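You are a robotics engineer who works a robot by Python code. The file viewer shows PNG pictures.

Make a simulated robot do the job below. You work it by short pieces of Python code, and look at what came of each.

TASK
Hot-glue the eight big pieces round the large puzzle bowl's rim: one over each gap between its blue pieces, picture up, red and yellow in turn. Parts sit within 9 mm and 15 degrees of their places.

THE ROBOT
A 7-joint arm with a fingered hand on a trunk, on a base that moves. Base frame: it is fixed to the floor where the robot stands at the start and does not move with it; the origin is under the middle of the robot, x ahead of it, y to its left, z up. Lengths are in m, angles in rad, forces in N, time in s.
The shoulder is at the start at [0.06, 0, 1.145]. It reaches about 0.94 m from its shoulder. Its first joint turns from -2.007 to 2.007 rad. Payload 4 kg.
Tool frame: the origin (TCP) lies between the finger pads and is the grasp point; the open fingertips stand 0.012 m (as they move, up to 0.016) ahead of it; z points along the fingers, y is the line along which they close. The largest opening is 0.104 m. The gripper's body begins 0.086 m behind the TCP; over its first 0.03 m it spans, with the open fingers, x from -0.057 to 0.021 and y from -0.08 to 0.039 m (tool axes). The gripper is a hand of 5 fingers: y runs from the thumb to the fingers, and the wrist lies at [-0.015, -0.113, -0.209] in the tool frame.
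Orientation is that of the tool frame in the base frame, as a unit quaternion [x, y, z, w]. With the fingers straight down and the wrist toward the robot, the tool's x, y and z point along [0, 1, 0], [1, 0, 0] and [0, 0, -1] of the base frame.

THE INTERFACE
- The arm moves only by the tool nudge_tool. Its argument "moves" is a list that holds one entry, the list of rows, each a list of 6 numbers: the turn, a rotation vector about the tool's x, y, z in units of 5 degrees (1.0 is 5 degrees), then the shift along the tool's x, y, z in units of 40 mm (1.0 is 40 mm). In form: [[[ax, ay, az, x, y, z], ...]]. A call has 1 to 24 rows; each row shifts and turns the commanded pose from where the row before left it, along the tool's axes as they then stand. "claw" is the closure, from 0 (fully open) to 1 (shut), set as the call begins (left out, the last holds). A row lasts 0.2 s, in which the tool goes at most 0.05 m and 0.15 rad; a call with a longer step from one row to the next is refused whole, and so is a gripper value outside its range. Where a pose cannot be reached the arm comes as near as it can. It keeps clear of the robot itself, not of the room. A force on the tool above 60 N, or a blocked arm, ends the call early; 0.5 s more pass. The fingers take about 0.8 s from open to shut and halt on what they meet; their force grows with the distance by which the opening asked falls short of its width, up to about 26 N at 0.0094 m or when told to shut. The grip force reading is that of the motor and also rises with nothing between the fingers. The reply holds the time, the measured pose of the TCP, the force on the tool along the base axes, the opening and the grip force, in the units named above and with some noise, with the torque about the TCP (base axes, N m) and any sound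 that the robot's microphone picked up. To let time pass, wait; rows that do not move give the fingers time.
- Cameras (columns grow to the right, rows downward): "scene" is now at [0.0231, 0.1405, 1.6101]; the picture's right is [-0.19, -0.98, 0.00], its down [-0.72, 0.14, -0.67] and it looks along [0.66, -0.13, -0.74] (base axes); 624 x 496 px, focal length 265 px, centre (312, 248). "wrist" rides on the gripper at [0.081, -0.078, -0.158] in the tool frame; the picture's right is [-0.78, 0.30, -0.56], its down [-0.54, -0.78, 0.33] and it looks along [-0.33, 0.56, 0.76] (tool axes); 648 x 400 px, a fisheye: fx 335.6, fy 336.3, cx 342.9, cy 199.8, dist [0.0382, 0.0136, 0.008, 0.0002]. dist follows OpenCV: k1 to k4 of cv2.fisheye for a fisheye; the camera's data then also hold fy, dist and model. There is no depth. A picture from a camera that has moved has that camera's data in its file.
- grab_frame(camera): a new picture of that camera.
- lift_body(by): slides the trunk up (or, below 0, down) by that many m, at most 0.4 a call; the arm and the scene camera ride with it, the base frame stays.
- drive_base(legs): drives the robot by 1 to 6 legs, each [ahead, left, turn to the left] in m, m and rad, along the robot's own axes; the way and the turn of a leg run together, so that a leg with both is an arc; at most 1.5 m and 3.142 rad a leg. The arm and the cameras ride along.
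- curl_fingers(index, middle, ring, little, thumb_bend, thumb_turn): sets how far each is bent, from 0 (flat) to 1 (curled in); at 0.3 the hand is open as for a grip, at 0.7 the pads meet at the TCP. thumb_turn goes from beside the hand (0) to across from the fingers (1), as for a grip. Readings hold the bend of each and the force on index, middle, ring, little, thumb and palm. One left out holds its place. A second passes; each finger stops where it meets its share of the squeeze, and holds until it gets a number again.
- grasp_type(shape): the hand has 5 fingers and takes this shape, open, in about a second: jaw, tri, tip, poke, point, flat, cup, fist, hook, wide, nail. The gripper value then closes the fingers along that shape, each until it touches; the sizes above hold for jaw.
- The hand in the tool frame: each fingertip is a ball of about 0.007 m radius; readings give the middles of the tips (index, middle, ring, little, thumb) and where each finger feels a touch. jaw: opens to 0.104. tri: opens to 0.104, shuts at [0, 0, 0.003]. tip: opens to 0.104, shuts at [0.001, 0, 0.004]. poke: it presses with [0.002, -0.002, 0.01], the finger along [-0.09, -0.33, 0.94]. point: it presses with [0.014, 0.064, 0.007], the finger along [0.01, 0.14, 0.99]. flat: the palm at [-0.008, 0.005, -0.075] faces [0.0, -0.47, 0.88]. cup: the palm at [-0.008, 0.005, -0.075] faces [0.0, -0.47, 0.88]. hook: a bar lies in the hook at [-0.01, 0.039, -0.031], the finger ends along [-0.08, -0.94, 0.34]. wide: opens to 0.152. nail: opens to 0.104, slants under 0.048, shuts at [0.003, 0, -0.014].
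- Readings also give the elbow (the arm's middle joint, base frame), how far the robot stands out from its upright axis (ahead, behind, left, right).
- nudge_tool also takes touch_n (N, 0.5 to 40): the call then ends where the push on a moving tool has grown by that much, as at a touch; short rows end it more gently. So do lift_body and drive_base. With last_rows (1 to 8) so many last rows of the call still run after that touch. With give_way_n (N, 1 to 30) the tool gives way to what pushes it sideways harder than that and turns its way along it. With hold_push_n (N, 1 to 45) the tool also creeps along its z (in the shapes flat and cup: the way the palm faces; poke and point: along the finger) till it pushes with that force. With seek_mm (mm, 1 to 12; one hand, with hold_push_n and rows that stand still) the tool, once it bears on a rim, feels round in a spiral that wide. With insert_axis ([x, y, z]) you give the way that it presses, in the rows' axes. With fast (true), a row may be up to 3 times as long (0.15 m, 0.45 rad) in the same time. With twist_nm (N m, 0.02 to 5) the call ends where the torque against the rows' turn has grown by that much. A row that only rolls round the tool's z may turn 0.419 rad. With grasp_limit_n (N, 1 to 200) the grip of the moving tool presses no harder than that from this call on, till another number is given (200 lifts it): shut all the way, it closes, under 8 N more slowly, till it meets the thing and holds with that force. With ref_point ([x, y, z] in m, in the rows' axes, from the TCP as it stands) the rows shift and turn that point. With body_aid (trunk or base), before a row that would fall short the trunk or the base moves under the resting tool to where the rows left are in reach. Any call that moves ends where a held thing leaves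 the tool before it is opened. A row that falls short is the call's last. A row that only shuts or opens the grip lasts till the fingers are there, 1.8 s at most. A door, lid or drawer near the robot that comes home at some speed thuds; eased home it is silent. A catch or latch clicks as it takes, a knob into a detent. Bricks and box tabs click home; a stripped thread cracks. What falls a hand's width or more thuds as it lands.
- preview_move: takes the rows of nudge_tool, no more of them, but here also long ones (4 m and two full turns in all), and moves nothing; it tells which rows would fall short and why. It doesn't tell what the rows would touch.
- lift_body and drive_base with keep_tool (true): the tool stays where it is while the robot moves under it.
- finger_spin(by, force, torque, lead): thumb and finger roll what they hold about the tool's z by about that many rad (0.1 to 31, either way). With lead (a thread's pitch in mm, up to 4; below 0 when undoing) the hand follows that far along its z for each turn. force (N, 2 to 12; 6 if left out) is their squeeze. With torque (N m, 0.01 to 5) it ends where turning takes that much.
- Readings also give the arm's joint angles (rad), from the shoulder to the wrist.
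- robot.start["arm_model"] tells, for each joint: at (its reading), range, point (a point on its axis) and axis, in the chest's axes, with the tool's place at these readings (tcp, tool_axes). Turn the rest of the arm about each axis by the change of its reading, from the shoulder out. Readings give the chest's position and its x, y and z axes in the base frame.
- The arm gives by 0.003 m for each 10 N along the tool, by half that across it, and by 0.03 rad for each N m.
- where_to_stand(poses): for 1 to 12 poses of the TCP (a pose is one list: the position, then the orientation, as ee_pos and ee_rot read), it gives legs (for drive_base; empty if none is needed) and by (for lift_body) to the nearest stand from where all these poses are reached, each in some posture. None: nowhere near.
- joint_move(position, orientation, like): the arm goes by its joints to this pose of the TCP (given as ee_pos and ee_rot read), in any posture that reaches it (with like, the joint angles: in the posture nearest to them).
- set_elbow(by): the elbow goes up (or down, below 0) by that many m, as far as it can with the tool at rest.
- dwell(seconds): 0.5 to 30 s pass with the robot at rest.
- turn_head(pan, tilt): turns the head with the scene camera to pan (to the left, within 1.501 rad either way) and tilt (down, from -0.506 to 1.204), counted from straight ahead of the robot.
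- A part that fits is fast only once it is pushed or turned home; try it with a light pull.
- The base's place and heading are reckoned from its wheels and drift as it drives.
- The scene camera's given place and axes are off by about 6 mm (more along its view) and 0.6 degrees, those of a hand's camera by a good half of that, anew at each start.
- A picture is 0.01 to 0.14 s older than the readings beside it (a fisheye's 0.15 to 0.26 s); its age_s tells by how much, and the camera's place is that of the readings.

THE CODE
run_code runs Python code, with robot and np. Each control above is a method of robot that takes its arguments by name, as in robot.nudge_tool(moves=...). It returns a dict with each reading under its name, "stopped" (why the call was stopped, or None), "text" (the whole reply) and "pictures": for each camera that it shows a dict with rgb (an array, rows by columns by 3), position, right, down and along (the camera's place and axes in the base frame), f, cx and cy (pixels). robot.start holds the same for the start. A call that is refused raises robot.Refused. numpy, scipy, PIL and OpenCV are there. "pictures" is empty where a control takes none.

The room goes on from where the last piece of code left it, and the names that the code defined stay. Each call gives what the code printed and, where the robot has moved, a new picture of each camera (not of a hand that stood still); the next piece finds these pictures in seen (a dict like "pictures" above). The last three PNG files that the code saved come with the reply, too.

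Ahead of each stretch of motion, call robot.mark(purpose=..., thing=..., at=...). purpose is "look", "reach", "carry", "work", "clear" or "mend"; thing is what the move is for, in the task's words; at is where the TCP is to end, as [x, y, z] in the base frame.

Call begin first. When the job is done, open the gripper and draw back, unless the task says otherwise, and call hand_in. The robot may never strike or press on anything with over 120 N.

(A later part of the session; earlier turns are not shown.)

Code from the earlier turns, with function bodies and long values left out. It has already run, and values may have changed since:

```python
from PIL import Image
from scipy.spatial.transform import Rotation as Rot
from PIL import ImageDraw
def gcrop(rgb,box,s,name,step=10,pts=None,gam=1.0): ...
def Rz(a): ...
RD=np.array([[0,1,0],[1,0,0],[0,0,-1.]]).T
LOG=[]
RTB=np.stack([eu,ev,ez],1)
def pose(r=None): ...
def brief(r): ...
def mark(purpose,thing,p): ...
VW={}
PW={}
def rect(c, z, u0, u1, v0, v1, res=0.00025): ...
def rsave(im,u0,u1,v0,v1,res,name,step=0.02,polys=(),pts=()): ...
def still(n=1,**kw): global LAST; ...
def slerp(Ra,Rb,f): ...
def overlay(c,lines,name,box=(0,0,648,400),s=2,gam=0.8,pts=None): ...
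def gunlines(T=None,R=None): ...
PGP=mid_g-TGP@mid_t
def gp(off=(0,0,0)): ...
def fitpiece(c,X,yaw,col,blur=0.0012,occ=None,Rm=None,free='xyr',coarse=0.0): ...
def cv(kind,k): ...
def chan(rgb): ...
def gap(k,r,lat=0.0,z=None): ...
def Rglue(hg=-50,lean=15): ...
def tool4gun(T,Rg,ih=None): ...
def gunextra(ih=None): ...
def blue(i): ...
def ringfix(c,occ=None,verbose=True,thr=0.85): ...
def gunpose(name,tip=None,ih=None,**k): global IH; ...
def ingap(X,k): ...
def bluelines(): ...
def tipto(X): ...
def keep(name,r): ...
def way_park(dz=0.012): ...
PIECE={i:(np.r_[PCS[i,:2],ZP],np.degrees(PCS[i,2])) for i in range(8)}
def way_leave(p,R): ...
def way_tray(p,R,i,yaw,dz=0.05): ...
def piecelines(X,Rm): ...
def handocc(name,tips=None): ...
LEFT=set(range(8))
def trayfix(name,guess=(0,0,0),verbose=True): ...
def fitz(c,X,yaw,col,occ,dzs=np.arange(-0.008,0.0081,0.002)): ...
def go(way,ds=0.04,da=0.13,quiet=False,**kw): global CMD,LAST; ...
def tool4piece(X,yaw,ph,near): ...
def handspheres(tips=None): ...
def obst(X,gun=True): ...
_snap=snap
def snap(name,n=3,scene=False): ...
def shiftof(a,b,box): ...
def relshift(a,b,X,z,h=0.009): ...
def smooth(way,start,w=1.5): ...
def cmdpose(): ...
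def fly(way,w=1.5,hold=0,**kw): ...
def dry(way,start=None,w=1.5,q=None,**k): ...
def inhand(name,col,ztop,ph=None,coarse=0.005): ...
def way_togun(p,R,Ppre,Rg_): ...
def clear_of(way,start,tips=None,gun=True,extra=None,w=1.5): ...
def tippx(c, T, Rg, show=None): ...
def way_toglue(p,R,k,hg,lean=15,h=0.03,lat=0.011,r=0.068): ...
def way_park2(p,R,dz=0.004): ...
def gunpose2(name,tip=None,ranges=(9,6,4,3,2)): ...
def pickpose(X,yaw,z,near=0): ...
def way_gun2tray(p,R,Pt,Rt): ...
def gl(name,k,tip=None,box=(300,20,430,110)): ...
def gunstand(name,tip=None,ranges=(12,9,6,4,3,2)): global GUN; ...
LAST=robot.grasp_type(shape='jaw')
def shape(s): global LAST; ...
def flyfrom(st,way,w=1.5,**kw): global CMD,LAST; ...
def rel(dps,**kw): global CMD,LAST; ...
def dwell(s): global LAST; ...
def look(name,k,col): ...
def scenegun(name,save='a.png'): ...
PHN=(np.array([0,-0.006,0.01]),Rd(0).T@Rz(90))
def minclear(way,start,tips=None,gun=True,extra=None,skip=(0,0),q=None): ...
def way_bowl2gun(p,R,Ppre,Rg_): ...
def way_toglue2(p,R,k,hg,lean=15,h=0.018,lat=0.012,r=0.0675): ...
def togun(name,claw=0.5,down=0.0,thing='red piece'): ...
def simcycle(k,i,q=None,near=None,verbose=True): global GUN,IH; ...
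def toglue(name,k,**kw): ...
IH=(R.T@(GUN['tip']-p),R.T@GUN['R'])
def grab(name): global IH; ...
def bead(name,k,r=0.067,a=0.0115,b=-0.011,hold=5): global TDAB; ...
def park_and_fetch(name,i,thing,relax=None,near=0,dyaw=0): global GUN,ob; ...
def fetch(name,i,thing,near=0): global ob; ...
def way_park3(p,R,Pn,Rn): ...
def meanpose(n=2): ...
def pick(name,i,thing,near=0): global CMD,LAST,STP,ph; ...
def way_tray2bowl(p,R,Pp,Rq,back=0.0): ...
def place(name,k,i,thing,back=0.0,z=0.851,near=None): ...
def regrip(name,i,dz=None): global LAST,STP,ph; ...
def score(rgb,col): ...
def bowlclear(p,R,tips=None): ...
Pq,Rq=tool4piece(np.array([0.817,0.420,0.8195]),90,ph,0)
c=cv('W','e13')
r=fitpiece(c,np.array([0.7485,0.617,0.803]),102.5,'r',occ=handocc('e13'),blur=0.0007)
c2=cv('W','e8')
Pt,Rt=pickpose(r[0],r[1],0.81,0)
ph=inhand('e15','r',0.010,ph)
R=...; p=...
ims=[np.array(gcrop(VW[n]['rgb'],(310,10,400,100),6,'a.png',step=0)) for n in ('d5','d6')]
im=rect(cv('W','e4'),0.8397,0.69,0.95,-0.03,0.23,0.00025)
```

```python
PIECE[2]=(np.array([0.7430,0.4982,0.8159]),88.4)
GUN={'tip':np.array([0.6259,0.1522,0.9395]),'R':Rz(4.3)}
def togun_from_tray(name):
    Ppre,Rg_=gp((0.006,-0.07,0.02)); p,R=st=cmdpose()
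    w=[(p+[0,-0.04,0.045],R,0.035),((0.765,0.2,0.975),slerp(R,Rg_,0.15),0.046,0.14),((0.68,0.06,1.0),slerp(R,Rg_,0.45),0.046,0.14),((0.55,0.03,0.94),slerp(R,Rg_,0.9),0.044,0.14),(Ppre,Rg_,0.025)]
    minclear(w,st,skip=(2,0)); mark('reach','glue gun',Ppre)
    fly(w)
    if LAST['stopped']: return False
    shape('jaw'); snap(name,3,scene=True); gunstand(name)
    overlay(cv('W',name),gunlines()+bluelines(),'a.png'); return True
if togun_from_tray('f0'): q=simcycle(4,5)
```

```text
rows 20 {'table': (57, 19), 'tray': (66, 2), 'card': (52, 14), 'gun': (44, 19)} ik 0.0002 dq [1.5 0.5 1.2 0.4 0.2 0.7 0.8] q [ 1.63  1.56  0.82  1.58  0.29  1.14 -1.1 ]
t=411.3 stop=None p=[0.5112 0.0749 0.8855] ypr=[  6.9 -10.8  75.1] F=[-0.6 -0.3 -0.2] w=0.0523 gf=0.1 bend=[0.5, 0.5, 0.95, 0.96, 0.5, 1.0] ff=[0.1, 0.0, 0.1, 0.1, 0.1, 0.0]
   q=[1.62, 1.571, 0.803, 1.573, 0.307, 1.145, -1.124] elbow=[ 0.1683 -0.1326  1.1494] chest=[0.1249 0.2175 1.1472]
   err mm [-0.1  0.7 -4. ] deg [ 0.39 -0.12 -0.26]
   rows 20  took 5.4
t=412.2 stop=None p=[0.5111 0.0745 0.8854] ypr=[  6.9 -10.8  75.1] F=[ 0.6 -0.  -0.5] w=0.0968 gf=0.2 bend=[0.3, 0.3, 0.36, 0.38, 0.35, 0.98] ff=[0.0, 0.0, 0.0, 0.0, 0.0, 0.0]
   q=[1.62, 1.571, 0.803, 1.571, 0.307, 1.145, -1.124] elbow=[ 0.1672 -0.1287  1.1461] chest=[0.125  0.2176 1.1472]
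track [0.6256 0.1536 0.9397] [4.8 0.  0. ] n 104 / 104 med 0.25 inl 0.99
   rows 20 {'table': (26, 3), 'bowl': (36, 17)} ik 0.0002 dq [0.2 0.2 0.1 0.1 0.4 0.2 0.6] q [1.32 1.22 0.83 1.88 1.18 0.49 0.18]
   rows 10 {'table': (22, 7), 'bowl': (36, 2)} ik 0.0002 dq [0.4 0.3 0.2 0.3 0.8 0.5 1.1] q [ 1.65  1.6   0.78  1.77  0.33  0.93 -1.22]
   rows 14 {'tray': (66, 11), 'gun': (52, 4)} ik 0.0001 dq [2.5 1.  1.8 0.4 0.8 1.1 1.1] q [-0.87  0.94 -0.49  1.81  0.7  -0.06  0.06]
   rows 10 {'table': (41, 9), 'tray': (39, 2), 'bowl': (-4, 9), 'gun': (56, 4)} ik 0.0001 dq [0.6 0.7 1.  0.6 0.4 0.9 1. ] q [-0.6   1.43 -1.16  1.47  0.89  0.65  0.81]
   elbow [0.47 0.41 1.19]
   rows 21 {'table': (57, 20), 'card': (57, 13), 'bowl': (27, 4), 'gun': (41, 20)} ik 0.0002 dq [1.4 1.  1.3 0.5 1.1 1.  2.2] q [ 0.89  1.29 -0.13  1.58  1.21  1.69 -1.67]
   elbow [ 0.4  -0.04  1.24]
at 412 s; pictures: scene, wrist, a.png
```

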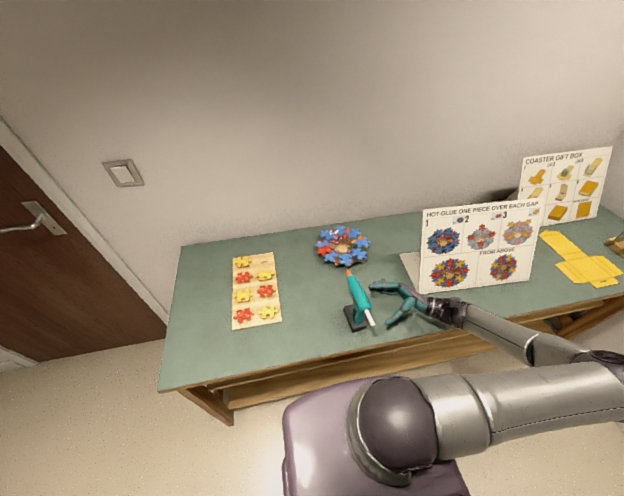

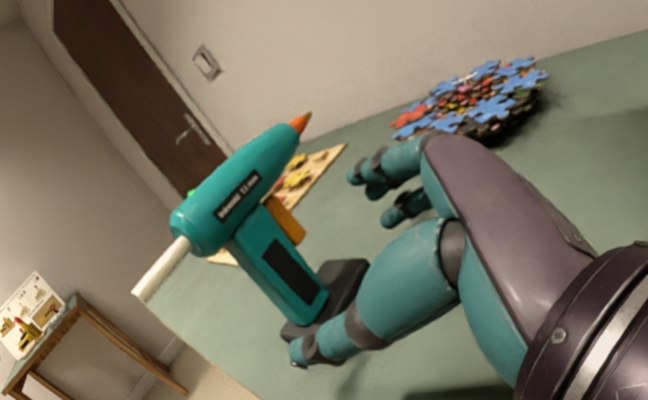

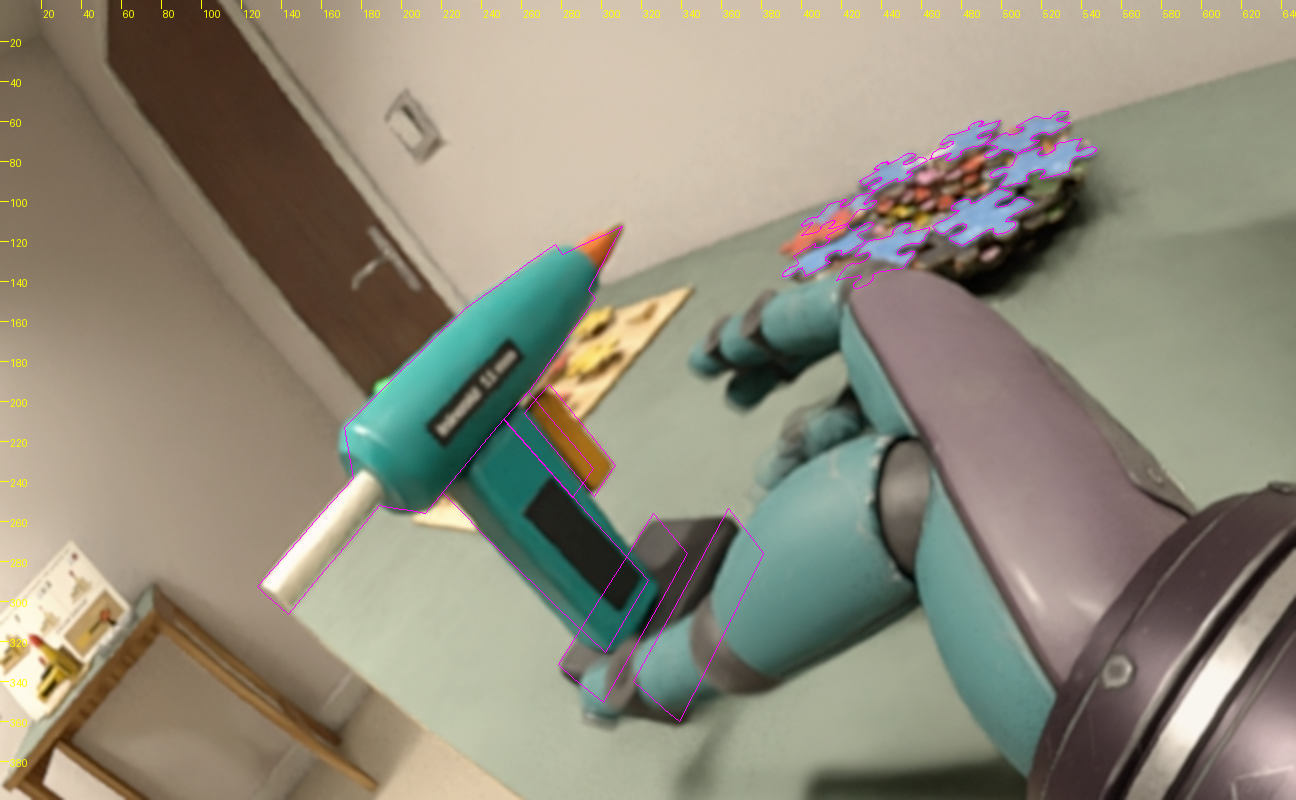

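```python
def grab(name,bias=0.006):
    global IH
    Pg_,Rg_=gp((bias,-0.0065,0.003))
    mark('reach','glue gun',Pg_)
    fly([(gp((bias+0.001,-0.035,0.01))[0],Rg_,0.02),(Pg_,Rg_,0.012)],claw=0)
    print('   offset',GUN['R'].T@(pose()[0]-GUN['tip'])-PGP)
    if LAST['stopped'] or max(LAST['finger forces'])>0.6: print('TOUCHED'); return False
    still(6,claw=1,grasp_limit_n=8); print(LAST['fingertips'],LAST.get('touch'))
    snap(name,3); p,R=pose(); IH=(R.T@(GUN['tip']-p),R.T@GUN['R']); T,Rg=gunpose2(name)
    Fg=((np.array(LAST['fingertips'])-IH[0])@IH[1]); print('fingers on gun',Fg.round(4)[[0,1,4]].tolist())
    f=LAST['finger forces']
    return abs(Fg[0,1])<0.0045 and -0.059<Fg[0,2]<-0.045 and Fg[1,0]<-0.097 and f[0]>3.6 and 0.8<f[1]<f[0] and f[4]>4.5
ok=grab('f1'); print(ok)
if ok: toglue('f2',4)
```

```text
t=414.0 stop=None p=[0.5059 0.1381 0.8708] ypr=[  7.4 -10.7  74.9] F=[0.6 0.9 0. ] w=0.0988 gf=0.1 bend=[0.3, 0.3, 0.3, 0.32, 0.33, 0.97] ff=[0.0, 0.1, 0.0, 0.1, 0.1, 0.1]
   q=[1.621, 1.611, 0.787, 1.723, 0.302, 0.981, -1.194] elbow=[ 0.1673 -0.1316  1.1343] chest=[0.1249 0.2177 1.1472]
   err mm [-0.5  0.4 -1.7] deg [ 0.16 -0.03 -0.31]
   rows 6  took 1.8
   offset [ 0.0055 -0.0061  0.0013]
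t=417.4 stop=None p=[0.5057 0.1383 0.8708] ypr=[  7.4 -10.7  74.9] F=[-0.1  1.3  0.3] w=0.0406 gf=8.0 bend=[0.44, 0.62, 0.57, 0.57, 0.55, 1.0] ff=[4.3, 2.6, 0.1, 0.0, 7.1, 0.0]
   q=[1.621, 1.611, 0.785, 1.724, 0.304, 0.979, -1.194] elbow=[ 0.1673 -0.1316  1.1343] chest=[0.1249 0.2177 1.1472]
[[0.0065, 0.0427, 0.0043], [-0.0106, 0.017, 0.0046], [-0.0284, 0.0241, 0.0011], [-0.0428, 0.0259, -0.0117], [-0.0001, -0.0273, 0.0031]] [[0.0076, 0.0369, 0.0038], [-0.0101, 0.0121, 0.0035], None, None, [-0.0013, -0.0217, 0.0031]]
track [0.6255 0.1522 0.9393] [ 4.2 -0.1  0.4] n 97 / 104 med 0.25 inl 0.99
   tip px [358.5  67.3]
fingers on gun [[-0.0804, 0.0024, -0.0556], [-0.1024, -0.0032, -0.0766], [-0.1479, -0.0044, -0.0744]]
True
   rows 19 {'table': (29, 3), 'bowl': (37, 16)} ik 0.0002 dq [0.2 0.2 0.1 0.1 0.4 0.2 0.6] q [1.32 1.2  0.82 1.88 1.15 0.5  0.19]
t=421.7 stop=None p=[0.69   0.1157 0.9708] ypr=[  0.3  68.9 136.4] F=[-0.   0.1 -3.6] w=0.0401 gf=14.1 bend=[0.44, 0.61, 0.58, 0.58, 0.56, 1.0] ff=[7.3, 7.1, 0.0, 0.4, 11.0, 0.0]
   q=[1.314, 1.21, 0.82, 1.878, 1.152, 0.503, 0.182] elbow=[ 0.2624 -0.0945  1.2714] chest=[0.1252 0.2186 1.1471]
   err mm [ 0.1  3.  -1.8] deg [ 0.34 -0.01  0.08]
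   rows 19  took 4.3
[[0.006, 0.0419, 0.0041], [-0.0107, 0.0184, 0.0038], [-0.0281, 0.024, -0.0006], [-0.0439, 0.0251, -0.0112], [0.0008, -0.0249, 0.0032]] [[0.0064, 0.0366, 0.0043], [-0.0095, 0.0139, 0.0039], None, None, [-0.0009, -0.0187, 0.0033]]
track [0.7631 0.0749 0.8569] [24.2 75.3 80.3] n 90 / 104 med 0.25 inl 0.96
   tip px [352.3  65.2]
tip in gap [0.0601 0.011  0.0186]
fingers on gun [[-0.0833, 0.0005, -0.0564], [-0.1037, -0.0043, -0.0762], [-0.1483, -0.0051, -0.0717]]
ring offsets [[0.0, -1.1, 1.4, 0.5, 0.9], [4.0, 0.3, 2.0, 0.1, 0.9], [5.0, 0.8, 2.1, 0.1, 1.0]]
at 422 s; pictures: scene, wrist, a.png, b.png
```

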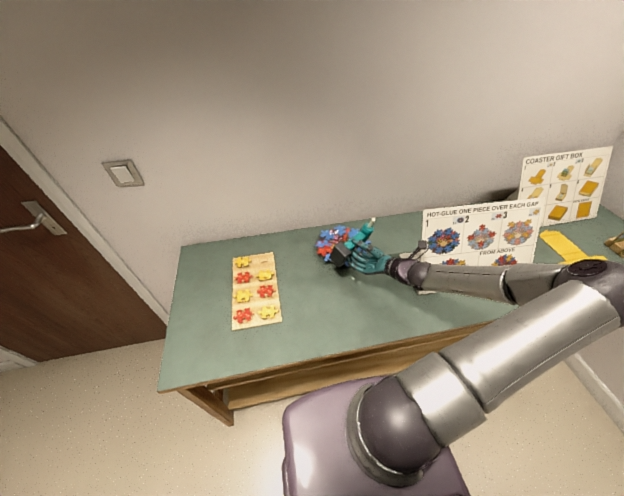

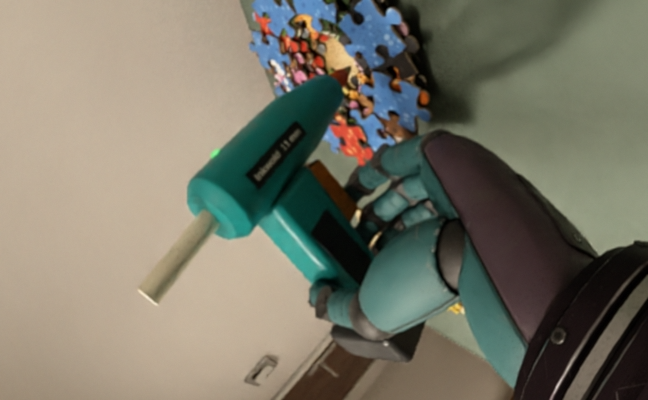

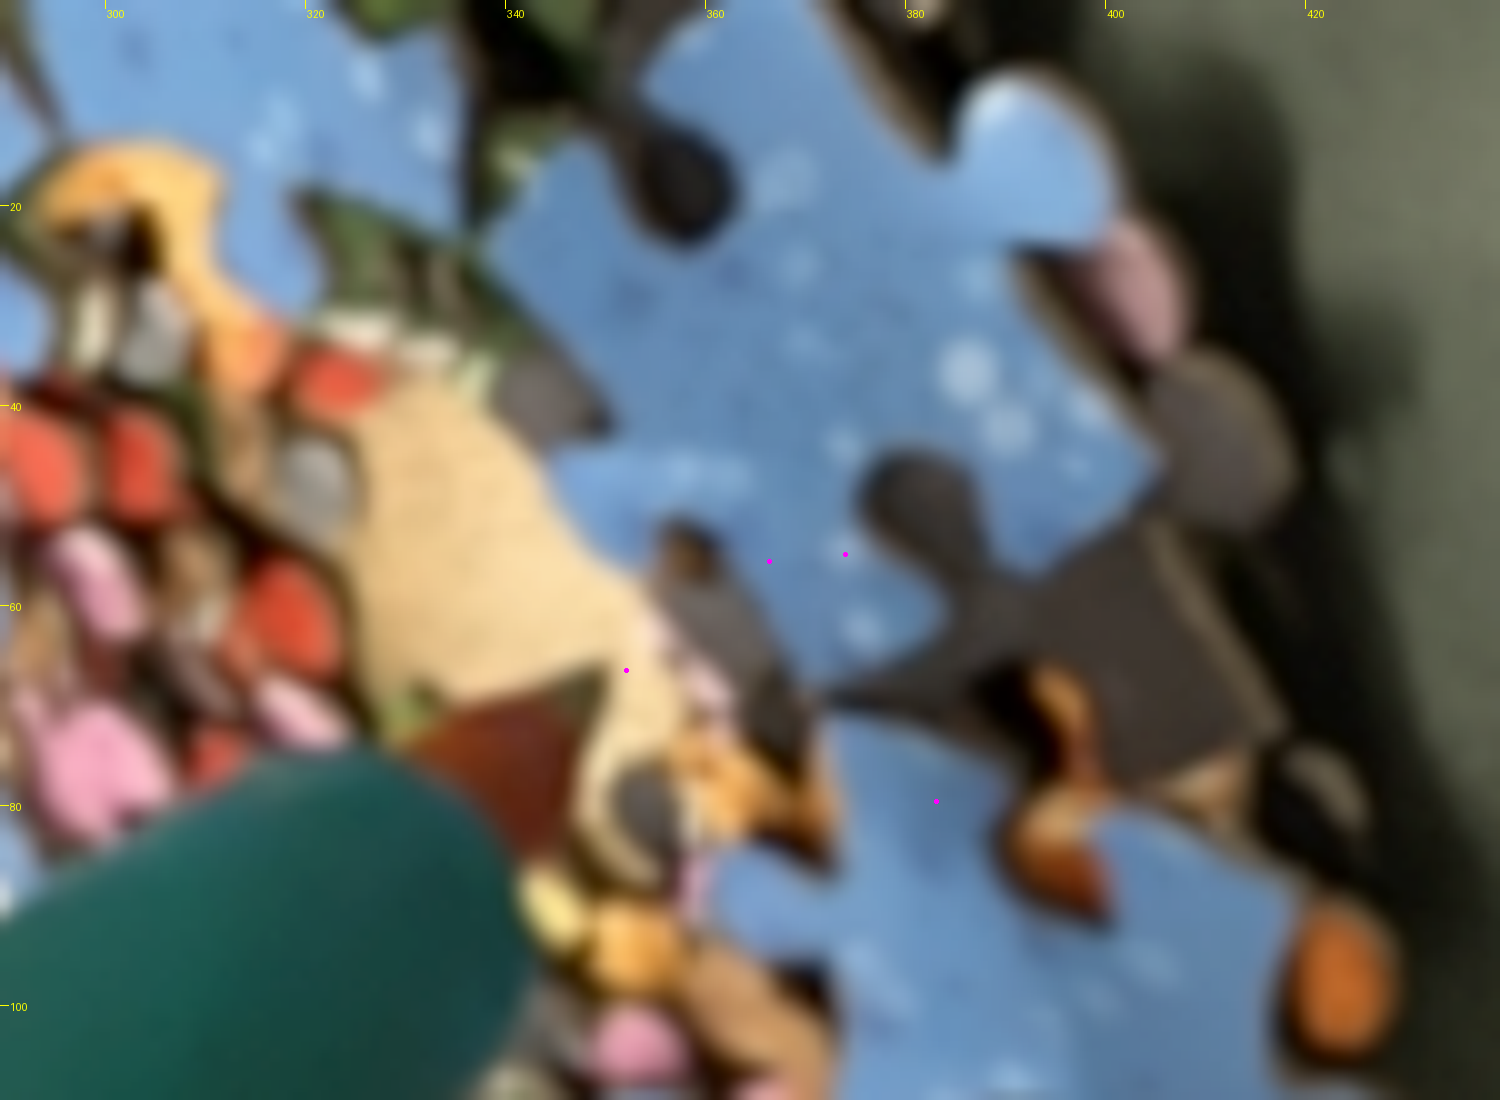

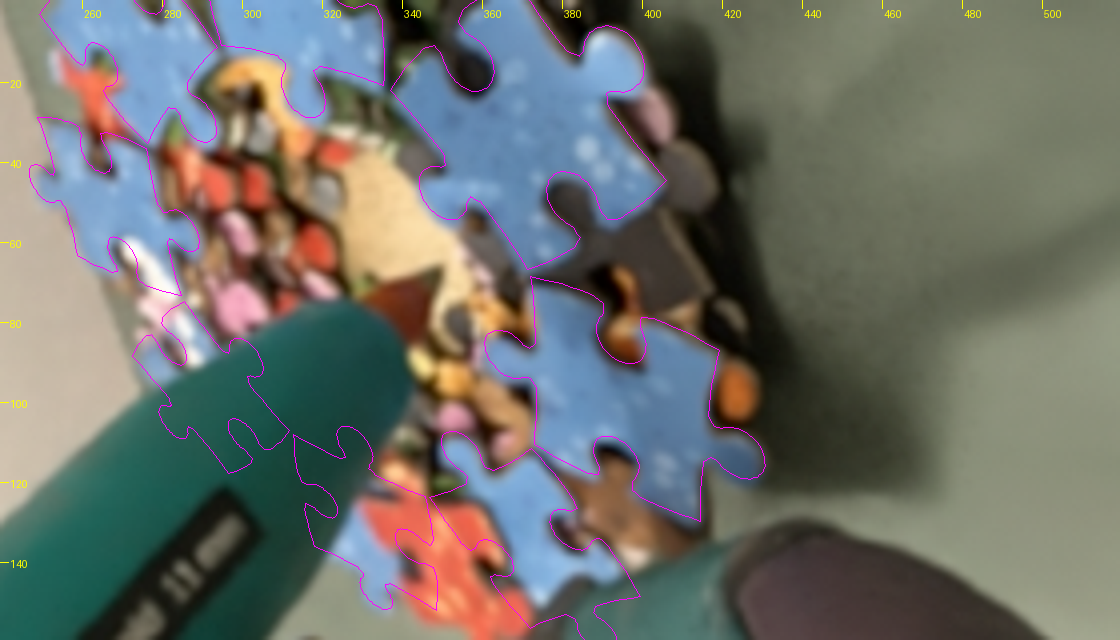

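```python
import inspect
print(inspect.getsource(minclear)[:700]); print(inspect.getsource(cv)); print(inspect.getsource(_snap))
brief(LAST)
snap('f3',3,scene=True)
Image.fromarray(cv('W','f3')['rgb']).resize((1296,800),Image.BICUBIC).save('a.png')
Image.fromarray(cv('S','f3')['rgb']).resize((1248,992),Image.BICUBIC).save('b.png')
```

```text
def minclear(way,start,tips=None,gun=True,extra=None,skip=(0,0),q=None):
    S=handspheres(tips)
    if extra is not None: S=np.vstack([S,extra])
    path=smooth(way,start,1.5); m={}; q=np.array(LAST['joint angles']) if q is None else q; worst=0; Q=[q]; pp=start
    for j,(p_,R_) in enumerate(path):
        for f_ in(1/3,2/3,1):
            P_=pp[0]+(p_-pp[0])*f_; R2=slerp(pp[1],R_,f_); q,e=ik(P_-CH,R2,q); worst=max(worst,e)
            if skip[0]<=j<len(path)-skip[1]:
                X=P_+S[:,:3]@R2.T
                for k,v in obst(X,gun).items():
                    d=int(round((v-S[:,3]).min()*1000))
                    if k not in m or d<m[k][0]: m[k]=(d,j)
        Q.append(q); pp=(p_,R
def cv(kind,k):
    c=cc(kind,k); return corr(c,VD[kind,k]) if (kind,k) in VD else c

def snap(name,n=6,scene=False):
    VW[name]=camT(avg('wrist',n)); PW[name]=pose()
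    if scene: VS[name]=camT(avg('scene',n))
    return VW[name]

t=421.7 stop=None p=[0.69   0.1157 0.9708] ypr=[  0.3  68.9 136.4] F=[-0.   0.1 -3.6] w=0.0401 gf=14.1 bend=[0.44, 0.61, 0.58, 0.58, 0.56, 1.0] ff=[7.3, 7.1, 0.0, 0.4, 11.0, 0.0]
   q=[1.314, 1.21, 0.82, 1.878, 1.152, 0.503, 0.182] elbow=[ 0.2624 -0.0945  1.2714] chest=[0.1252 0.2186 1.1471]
at 422 s; pictures: a.png, b.png
```

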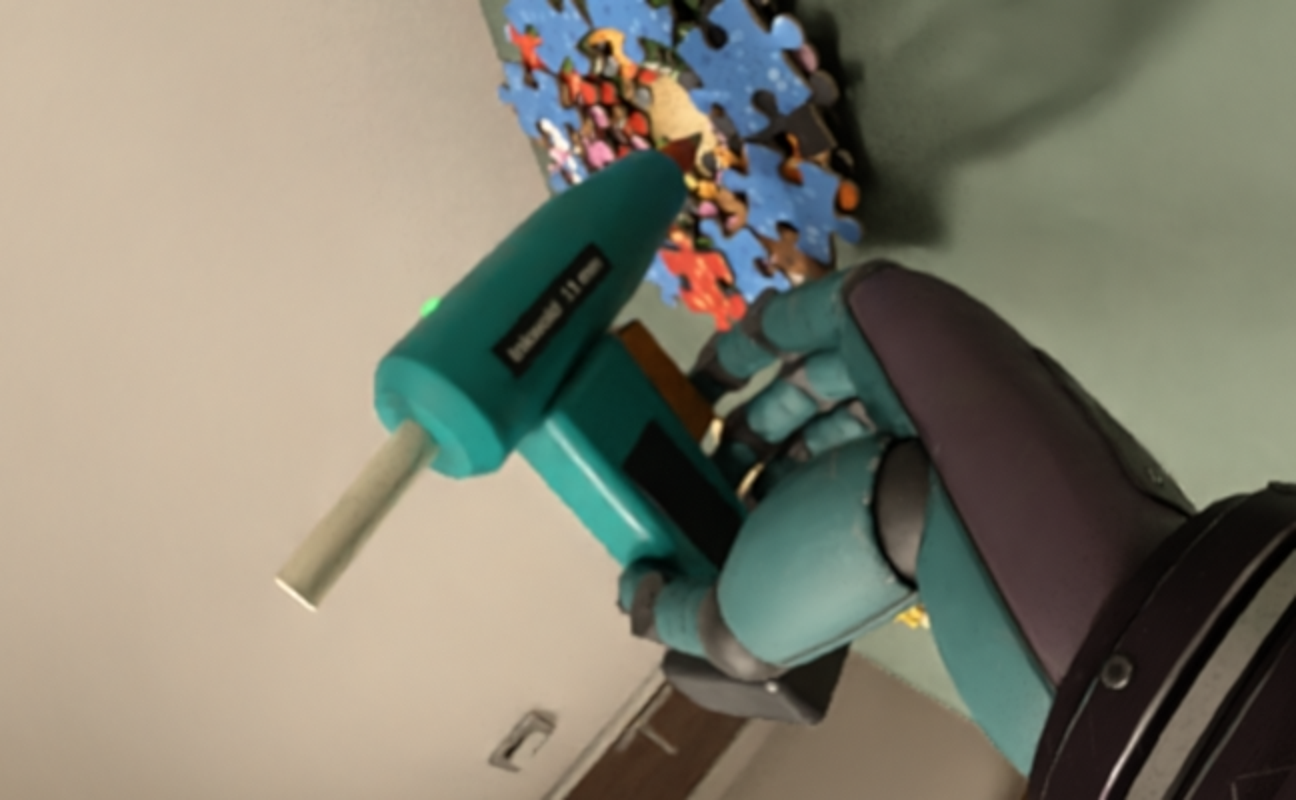

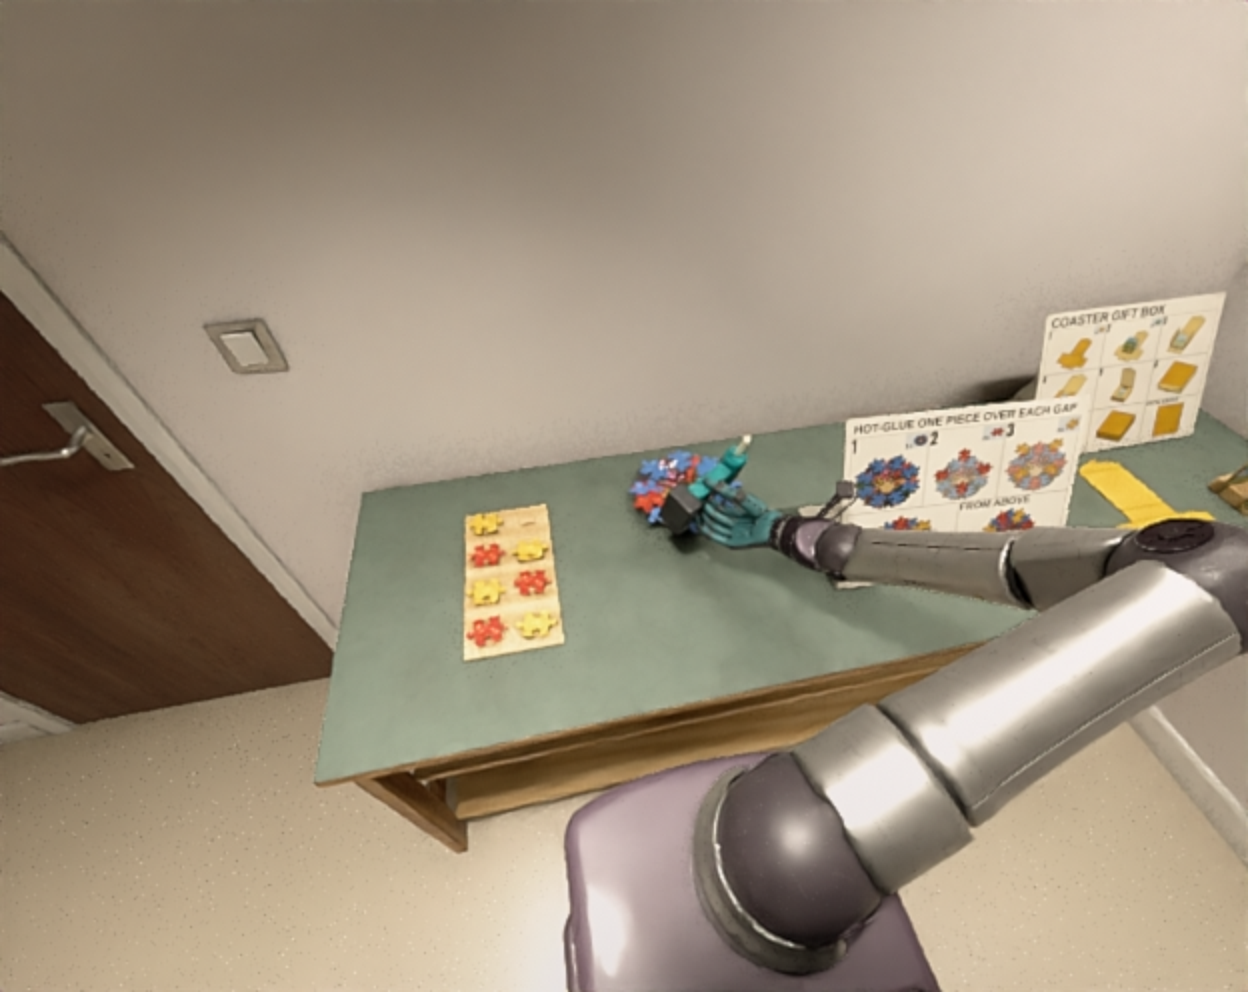

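```python
for j,r in enumerate(LOG):
    if r['clock']>150:
        p,R=pose(r); F=RTB.T@np.array(r['contact_force'])
        print(j,r['clock'],p.round(4),Rot.from_matrix(R@RD.T).as_euler('ZYX',degrees=True).round(0),F.round(1),r['grip_width'],r['finger forces'][:2],r['finger forces'][4],r['stopped'] and r['stopped'][:20])
```

```text
0.4 None
74 209.1 [0.7323 0.2006 0.9587] [  8.  71. 132.] [-0.4  0.3 -3.5] 0.0465 [1.9, 10.9] 6.5 None
75 212.9 [0.5135 0.1442 0.924 ] [-14.  27.  98.] [-1.1  0.1 -3.4] 0.0297 [8.5, 26.6] 19.2 None
76 215.6 [0.5146 0.1429 0.8836] [-16.  21.  94.] [-0.1  0.5 -3. ] 0.0289 [7.7, 25.1] 19.4 stopped in row 10: t
77 216.7 [0.5138 0.1419 0.8818] [-17.  21.  94.] [-0.6  0.2 -2.5] 0.0332 [2.7, 14.0] 8.0 None
78 218.9 [0.5164 0.1423 0.8814] [-17.  21.  94.] [-0.5  1.  -0.4] 0.0976 [0.0, 0.0] 0.0 None
79 223.8 [0.5073 0.0781 0.889 ] [  5. -11.  75.] [ 0.3 -0.6  0.9] 0.0976 [0.0, 0.0] 0.0 None
80 224.7 [0.5074 0.0781 0.8889] [  5. -11.  75.] [ 0.1  0.5 -0.3] 0.0976 [0.0, 0.1] 0.1 None
81 226.6 [0.5044 0.1435 0.8722] [  5. -11.  75.] [ 0.7 -0.8  0.3] 0.0952 [0.1, 0.1] 0.0 None
82 231.0 [0.5048 0.1437 0.872 ] [  5. -10.  75.] [ 1.  -0.1  0.6] 0.0422 [4.4, 2.4] 5.4 None
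83 232.9 [0.5093 0.1432 0.9066] [  5. -11.  75.] [-0.5 -0.2 -3.5] 0.038 [6.3, 4.7] 10.9 None
84 237.2 [0.7162 0.1915 0.9713] [ 15.  70. 140.] [-0.5 -0.4 -4.1] 0.0392 [7.3, 7.9] 11.7 None
85 238.3 [0.7152 0.1834 0.9632] [ 15.  70. 140.] [ 0.9 -0.1 -4. ] 0.0392 [7.4, 8.0] 11.8 None
86 240.4 [0.735  0.1919 0.9637] [ 15.  70. 140.] [ 0.1 -0.6 -3.6] 0.0337 [12.2, 12.7] 21.4 None
87 243.2 [0.5037 0.143  0.8753] [  6. -11.  75.] [ 0.1 -0.9 -1.8] 0.0372 [7.1, 6.9] 14.0 None
88 247.5 [0.8185 0.4181 0.8476] [-1.  0. -0.] [ 0.3 -0.   0.5] 0.1038 [0.0, 0.0] 0.0 None
89 248.4 [0.8184 0.4181 0.8476] [-1.  0. -0.] [ 0.   0.3 -0.7] 0.1031 [0.0, 0.1] 0.0 None
90 249.7 [0.8226 0.4187 0.828 ] [-0.  0. -0.] [ 0.3 -1.  -0.2] 0.0513 [0.1, 0.1] 0.0 None
91 250.9 [0.8209 0.4187 0.83  ] [-0.  0. -0.] [-0.7  1.6  2.8] 0.0289 [2.3, 2.2] 4.7 None
92 253.1 [0.8005 0.1772 0.8523] [13. -0.  0.] [-0.8  1.   1.2] 0.0298 [2.7, 2.6] 6.6 None
93 254.0 [0.8007 0.1787 0.8511] [13. -0. -0.] [-0.6 -1.7  4.9] 0.0299 [2.0, 3.4] 7.9 None
94 254.6 [0.8001 0.181  0.8498] [13. -0. -0.] [-0.6 -1.6  5.3] 0.0303 [1.6, 4.2] 8.8 None
95 284.6 [0.8002 0.1811 0.8497] [13. -0. -0.] [-1.  -1.3  5.2] 0.0304 [1.6, 4.3] 8.9 None
96 285.9 [0.8006 0.1806 0.8519] [13. -0.  0.] [ 0.5 -2.5  0.1] 0.0303 [2.8, 2.5] 7.1 None
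97 287.2 [0.8    0.1799 0.8541] [13. -0.  0.] [ 0.1  0.  -1.4] 0.0302 [2.6, 2.3] 6.8 None
98 292.5 [0.5031 0.073  0.8914] [  7. -11.  75.] [-0.6  0.9  0. ] 0.052 [0.0, 0.0] 0.0 None
99 293.4 [0.5031 0.0733 0.8914] [  6. -11.  75.] [ 0.6  0.3 -0.2] 0.0984 [0.0, 0.0] 0.1 None
100 295.2 [0.4967 0.1403 0.8717] [  7. -11.  75.] [ 0.4 -0.4  0.1] 0.0958 [0.4, 0.0] 0.1 None
101 298.8 [0.4967 0.1404 0.8714] [  7. -11.  75.] [-0.2  0.6  0.3] 0.0479 [2.5, 6.6] 9.3 None
102 300.3 [0.4966 0.1405 0.8717] [  7. -11.  75.] [-0.1  0.2 -0.2] 0.0711 [0.0, 0.0] 0.0 None
103 301.9 [0.4965 0.1404 0.8717] [  7. -11.  75.] [ 0.4  1.1 -0.5] 0.0497 [2.9, 0.1] 2.8 None
104 302.7 [0.4969 0.1401 0.8723] [  7. -10.  75.] [-1.8  0.4 -0.1] 0.0465 [6.0, 0.1] 6.6 None
105 303.8 [0.4972 0.1399 0.8725] [  7. -11.  75.] [ 0.6  0.8 -0.2] 0.0612 [0.3, 0.0] 0.0 None
106 304.9 [0.4968 0.1401 0.8723] [  7. -10.  75.] [-1.6  0.3  0.2] 0.0502 [4.7, 0.0] 5.5 None
107 307.4 [0.489  0.1383 0.8726] [  9. -11.  75.] [ 0.3 -0.6  0.5] 0.1031 [0.0, 0.1] 0.1 None
108 311.1 [0.489  0.1382 0.8727] [  9. -11.  75.] [-0.9  0.1 -0.4] 0.0409 [4.5, 2.3] 7.1 None
109 316.7 [0.8165 0.175  0.974 ] [ -5.  70. 135.] [ 1.1  1.2 -3.3] 0.0386 [6.8, 7.7] 11.0 None
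110 318.0 [0.8096 0.1767 0.9625] [ -5.  69. 135.] [-0.2  0.6 -3.9] 0.0386 [6.9, 7.6] 10.8 None
111 320.6 [0.8169 0.1534 0.9621] [ -5.  69. 135.] [-0.1 -0.5 -3.8] 0.0361 [11.4, 13.3] 21.0 None
112 321.6 [0.8193 0.1531 0.9619] [ -5.  70. 135.] [-0.2  0.  -2.4] 0.0454 [13.1, 8.1] 18.1 None
113 323.1 [0.8048 0.1774 0.9629] [ -5.  70. 135.] [-0.1  0.2 -3.5] 0.045 [13.4, 8.0] 18.4 None
114 324.0 [0.8048 0.1774 0.9629] [ -5.  70. 135.] [-0.9  0.5 -3.8] 0.0466 [11.3, 6.9] 16.0 None
115 324.9 [0.8048 0.1774 0.9629] [ -5.  70. 135.] [-0.1 -0.2 -3.4] 0.0532 [6.1, 7.5] 14.0 None
116 328.2 [0.4946 0.1422 0.8727] [  1. -10.  75.] [-0.1 -0.9 -2.2] 0.0533 [5.7, 7.0] 16.0 None
117 333.0 [0.7522 0.4968 0.8459] [ 3. -0. -0.] [-0.5  0.5 -0.8] 0.1032 [0.1, 0.0] 0.0 None
118 333.9 [0.7518 0.4969 0.846 ] [ 3. -0. -0.] [ 0.4  0.2 -0.6] 0.1032 [0.0, 0.1] 0.0 None
119 335.2 [0.7518 0.5029 0.8318] [ 3. -0. -0.] [ 0.8 -0.9  0.2] 0.0407 [0.0, 0.0] 0.1 None
120 336.6 [0.7515 0.503  0.8317] [ 3. -0. -0.] [0.2 0.3 0.3] 0.0233 [0.1, 0.0] 0.0 None
121 338.2 [0.7517 0.5017 0.828 ] [ 3. -0. -0.] [-0.4  0.5  0.2] 0.0484 [0.0, 0.0] 0.1 None
122 339.6 [0.7518 0.5024 0.8291] [ 3. -0. -0.] [0.5 0.1 3.5] 0.0321 [2.9, 2.2] 5.0 None
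123 341.7 [0.8558 0.1894 0.8855] [-60.  -0.  -0.] [-1.5  0.6  0.4] 0.0191 [0.0, 0.1] 0.1 stopped in row 8: th
124 342.2 [0.855  0.1927 0.884 ] [-59.   0.  -1.] [1.5 0.3 0.8] 0.0011 [0.0, 0.0] 0.0 None
125 344.9 [0.822  0.2471 0.8451] [  0.  -0. -30.] [-0.5 -0.5  0.5] 0.0001 [0.0, 0.0] 0.0 None
126 347.6 [0.8244 0.2332 0.8174] [  0.  -0. -30.] [0.3 0.5 1.1] 0.0001 [0.0, 0.1] 0.1 stopped in row 8: th
127 348.8 [0.8231 0.2513 0.8162] [  0.  -0. -30.] [-1.  -2.1  5.2] 0.0001 [0.1, 0.0] 0.1 None
128 350.5 [0.8225 0.3138 0.8149] [ -0.  -0. -30.] [ 0.  -1.2  2. ] 0.0001 [0.0, 0.0] 0.1 None
129 354.0 [0.8269 0.2989 0.8399] [-93.  -0.  -0.] [ 0.2 -1.  -1.1] 0.0001 [0.0, 0.0] 0.0 None
130 356.4 [0.8264 0.2964 0.813 ] [-96.   0.   0.] [ 0.3 -0.   1.2] 0.0551 [0.0, 0.7] 0.0 stopped in row 8: th
131 357.9 [0.8265 0.297  0.8137] [-96.   0.   0.] [0.  0.  2.4] 0.0276 [2.8, 0.0] 2.2 None
132 359.3 [0.8268 0.2964 0.8193] [-96.   0.   0.] [-0.5  0.3  0.3] 0.0252 [3.5, 1.3] 6.9 None
133 362.4 [0.8244 0.3384 0.8379] [-63.   0.  -0.] [-0.  -0.3 -0.1] 0.025 [3.5, 1.3] 6.7 None
134 365.5 [0.8205 0.4184 0.8402] [-5.  0. -0.] [ 0.3  0.6 -0.2] 0.025 [3.5, 1.2] 6.6 None
135 367.4 [0.8213 0.4165 0.8301] [-5.  0. -0.] [-0.  -0.6  0.8] 0.0252 [4.1, 1.8] 7.7 stopped in row 6: th
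136 370.0 [0.8209 0.4191 0.8583] [ -5.  -1. -10.] [0.3 0.4 0.4] 0.0568 [0.1, 0.1] 0.0 None
137 370.9 [0.8209 0.4189 0.8581] [ -5.  -1. -10.] [-0.6  0.4  0.1] 0.0927 [0.1, 0.1] 0.1 None
138 373.5 [0.8214 0.4184 0.8382] [ -3.   0. -52.] [-0.4 -0.   0.3] 0.0619 [0.0, 0.0] 0.1 None
139 374.9 [0.8196 0.4197 0.8207] [ -3.  -0. -52.] [-0.9  0.2  0.7] 0.0619 [0.0, 0.0] 0.0 None
140 376.8 [0.8198 0.4196 0.8204] [ -3.  -0. -52.] [ 0.3 -0.3  0.3] 0.0361 [5.5, 0.0] 5.3 None
141 380.0 [0.7916 0.4961 0.8815] [-2.  1. -5.] [-0.4  0.2 -0.2] 0.0357 [5.5, 0.1] 5.2 None
142 382.8 [0.7447 0.639  0.86  ] [-0. -0. 58.] [-0.3  0.6  0.2] 0.0355 [5.2, 0.0] 5.0 None
143 385.3 [0.7445 0.6401 0.8352] [ 0. -0. 58.] [-0.4 -0.4  0.9] 0.0386 [4.9, 0.0] 4.5 stopped in row 10: t
144 386.5 [0.7454 0.6313 0.8321] [-0. -0. 58.] [0.5 0.2 1.8] 0.0377 [5.0, 0.1] 4.0 None
145 390.7 [0.7471 0.6164 0.8538] [0. 0. 0.] [ 0.3  0.5 -0.1] 0.0878 [0.1, 0.1] 0.1 None
146 391.6 [0.7471 0.6166 0.8536] [0. 0. 0.] [ 0.5  0.2 -0.1] 0.1015 [0.0, 0.0] 0.0 None
147 394.5 [0.7515 0.6179 0.8125] [12.  0. -0.] [-1.3  0.5  0.8] 0.0556 [0.4, 0.4] 0.1 stopped in row 8: th
148 395.1 [0.7515 0.6179 0.8127] [12.  0. -0.] [ 0.5 -0.1  1.2] 0.0561 [0.0, 1.8] 0.0 None
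149 396.6 [0.7525 0.6181 0.8135] [12.  0. -0.] [ 0.4 -0.3  3.4] 0.0273 [4.1, 0.0] 1.0 None
150 398.1 [0.7506 0.6173 0.8193] [12.  0.  0.] [-0.6  0.6  0.7] 0.0277 [4.7, 2.4] 8.3 None
151 401.9 [0.7477 0.4988 0.8368] [-4.  0. -0.] [-1.   0.1  0.2] 0.0277 [4.7, 2.4] 9.1 None
152 403.5 [0.7484 0.4976 0.83  ] [-4.  0. -0.] [-0.1 -0.1  0.2] 0.0277 [5.1, 2.4] 9.3 stopped in row 5: th
153 405.9 [0.7496 0.495  0.8545] [-4.  0. -0.] [ 0.1 -1.  -0.7] 0.0523 [0.0, 0.1] 0.0 None
154 411.3 [0.5112 0.0749 0.8855] [  7. -11.  75.] [-0.6 -0.3 -0.2] 0.0523 [0.1, 0.0] 0.1 None
155 412.2 [0.5111 0.0745 0.8854] [  7. -11.  75.] [ 0.6 -0.  -0.5] 0.0968 [0.0, 0.0] 0.0 None
156 414.0 [0.5059 0.1381 0.8708] [  7. -11.  75.] [0.6 0.9 0. ] 0.0988 [0.0, 0.1] 0.1 None
157 417.4 [0.5057 0.1383 0.8708] [  7. -11.  75.] [-0.1  1.3  0.3] 0.0406 [4.3, 2.6] 7.1 None
158 421.7 [0.69   0.1157 0.9708] [  0.  69. 136.] [-0.   0.1 -3.6] 0.0401 [7.3, 7.1] 11.0 None
at 422 s; pictures: none, as the robot has not moved
```

```python
ks=list(VW.keys()); print([(k,PW[k][0].round(3).tolist()) for k in ks][-70:])
```

```text
Traceback (most recent call last):
  File "code177", line 1, in <module>
    ks=list(VW.keys()); print([(k,PW[k][0].round(3).tolist()) for k in ks][-70:])
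                                  ~~^^^
KeyError: '0'
at 422 s; pictures: none, as the robot has not moved
```

```python
ks=[k for k in VW.keys() if k in PW]; print([(k,PW[k][0].round(3).tolist()) for k in ks][-62:])
```

```text
[('c7', [0.718, 0.19, 0.985]), ('c8', [0.716, 0.191, 0.964]), ('c9', [0.735, 0.197, 0.963]), ('c10', [0.735, 0.197, 0.963]), ('c11', [0.735, 0.197, 0.963]), ('c12', [0.733, 0.199, 0.959]), ('c13', [0.515, 0.143, 0.923]), ('c14', [0.515, 0.143, 0.885]), ('c15', [0.513, 0.141, 0.88]), ('c16', [0.509, 0.078, 0.89]), ('c17', [0.506, 0.145, 0.874]), ('c18', [0.507, 0.144, 0.908]), ('c19', [0.717, 0.191, 0.972]), ('c20', [0.735, 0.192, 0.962]), ('c21', [0.504, 0.142, 0.875]), ('c22', [0.819, 0.418, 0.848]), ('c23', [0.821, 0.418, 0.83]), ('c24', [0.801, 0.177, 0.852]), ('c25', [0.801, 0.179, 0.851]), ('c26', [0.8, 0.18, 0.85]), ('c27', [0.8, 0.181, 0.852]), ('c28', [0.801, 0.181, 0.856]), ('c29', [0.801, 0.181, 0.856]), ('d0', [0.504, 0.075, 0.891]), ('d1', [0.498, 0.139, 0.872]), ('d1b', [0.498, 0.139, 0.873]), ('d1c', [0.497, 0.14, 0.873]), ('d1d', [0.497, 0.139, 0.873]), ('d1e', [0.489, 0.137, 0.873]), ('d1f', [0.489, 0.137, 0.873]), ('d2', [0.816, 0.173, 0.973]), ('d3', [0.818, 0.153, 0.962]), ('d4', [0.817, 0.153, 0.963]), ('d5', [0.807, 0.176, 0.964]), ('d6', [0.807, 0.176, 0.964]), ('d7a', [0.494, 0.141, 0.873]), ('d7b', [0.753, 0.497, 0.845]), ('d8', [0.749, 0.503, 0.831]), ('d8b', [0.751, 0.502, 0.828]), ('d9', [0.856, 0.191, 0.885]), ('e0', [0.855, 0.192, 0.884]), ('e1', [0.823, 0.247, 0.844]), ('e2', [0.825, 0.234, 0.817]), ('e3', [0.823, 0.252, 0.817]), ('e4', [0.825, 0.298, 0.84]), ('e5', [0.826, 0.296, 0.814]), ('e6', [0.828, 0.295, 0.818]), ('e7', [0.822, 0.418, 0.839]), ('e8', [0.821, 0.418, 0.859]), ('e9', [0.821, 0.418, 0.838]), ('e10',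 [0.82, 0.419, 0.82]), ('e11', [0.746, 0.638, 0.861]), ('e12', [0.744, 0.631, 0.831]), ('e13', [0.747, 0.614, 0.853]), ('e14', [0.751, 0.617, 0.814]), ('e15', [0.751, 0.616, 0.819]), ('e16', [0.748, 0.499, 0.837]), ('e17', [0.748, 0.496, 0.854]), ('f0', [0.51, 0.073, 0.886]), ('f1', [0.505, 0.138, 0.871]), ('f2', [0.691, 0.115, 0.972]), ('f3', [0.691, 0.115, 0.972])]
at 422 s; pictures: none, as the robot has not moved
```

```python
def tile(names,out,box=(200,100,520,400),s=2,n=3):
    ims=[Image.fromarray(cv('W',k)['rgb']).crop(box).resize((int((box[2]-box[0])*s),int((box[3]-box[1])*s)),Image.BICUBIC) for k in names]
    w,h=ims[0].size; I=Image.new('RGB',(w*min(n,len(ims)),h*((len(ims)+n-1)//n)))
    for j,im in enumerate(ims):
        I.paste(im,(w*(j%n),h*(j//n))); ImageDraw.Draw(I).text((w*(j%n)+4,h*(j//n)+4),names[j],fill=(255,255,0))
    I.save(out)
tile(['c22','c23','c24','c26','d8b','e16'],'a.png')
for j in (90,91,92,94,119,120,121,122,150):
    print(j,LOG[j]['fingertips'],LOG[j].get('touch'))
```

```text
90 [[0.0085, 0.0307, 0.0041], [-0.0089, 0.0315, 0.0041], [-0.0246, -0.0076, -0.0569], [-0.0356, -0.0077, -0.0622], [0.0001, -0.035, 0.0045]] None
91 [[0.0077, 0.0179, 0.0041], [-0.0091, 0.021, 0.0037], [-0.0256, -0.0065, -0.0579], [-0.0354, -0.0078, -0.0643], [0.0005, -0.026, 0.0029]] [[0.0083, 0.0178, 0.0114], [-0.0077, 0.0189, 0.0106], None, None, [-0.0024, -0.0271, 0.0108]]
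92 [[0.0094, 0.018, 0.004], [-0.0079, 0.0212, 0.0047], [-0.0249, -0.004, -0.0666], [-0.0377, -0.0049, -0.072], [0.0005, -0.026, 0.0029]] [[0.0112, 0.0184, 0.0105], [-0.0071, 0.0194, 0.0115], None, None, [-0.0013, -0.0269, 0.0111]]
94 [[0.0087, 0.0172, 0.0032], [-0.0085, 0.0209, 0.0029], [-0.0249, -0.004, -0.0666], [-0.0377, -0.0049, -0.072], [-0.0005, -0.0256, 0.0025]] [[0.0111, 0.0165, 0.0109], [-0.0079, 0.0196, 0.0096], None, None, [-0.002, -0.0283, 0.0109]]
119 [[0.0081, 0.0259, 0.0032], [-0.009, 0.0265, 0.0031], [-0.0255, -0.0061, -0.0566], [-0.0358, -0.0087, -0.063], [0.0016, -0.0215, 0.0013]] None
120 [[0.0076, 0.0213, 0.0038], [-0.0094, 0.0105, 0.004], [-0.0245, -0.0062, -0.055], [-0.0357, -0.0077, -0.0617], [-0.0004, -0.0234, 0.0032]] None
121 [[0.0076, 0.0324, 0.0043], [-0.009, 0.032, 0.0037], [-0.0245, -0.0062, -0.055], [-0.0357, -0.0077, -0.0617], [0.0005, -0.0323, 0.0027]] None
122 [[0.0094, 0.0217, 0.0042], [-0.0088, 0.0232, 0.0031], [-0.0234, -0.0067, -0.0604], [-0.036, -0.0073, -0.0657], [0.0008, -0.0227, 0.0026]] [[0.0097, 0.0222, 0.0107], [-0.0105, 0.0218, 0.0112], None, None, [-0.0012, -0.023, 0.0106]]
150 [[0.0087, 0.0179, 0.0038], [-0.009, 0.0219, 0.0029], [-0.0247, -0.0058, -0.0645], [-0.0368, -0.0059, -0.07], [-0.0014, -0.0235, 0.0033]] [[0.0104, 0.0182, 0.0108], [-0.0084, 0.0197, 0.011], None, None, [-0.0012, -0.0263, 0.0122]]
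at 422 s; pictures: a.png
```

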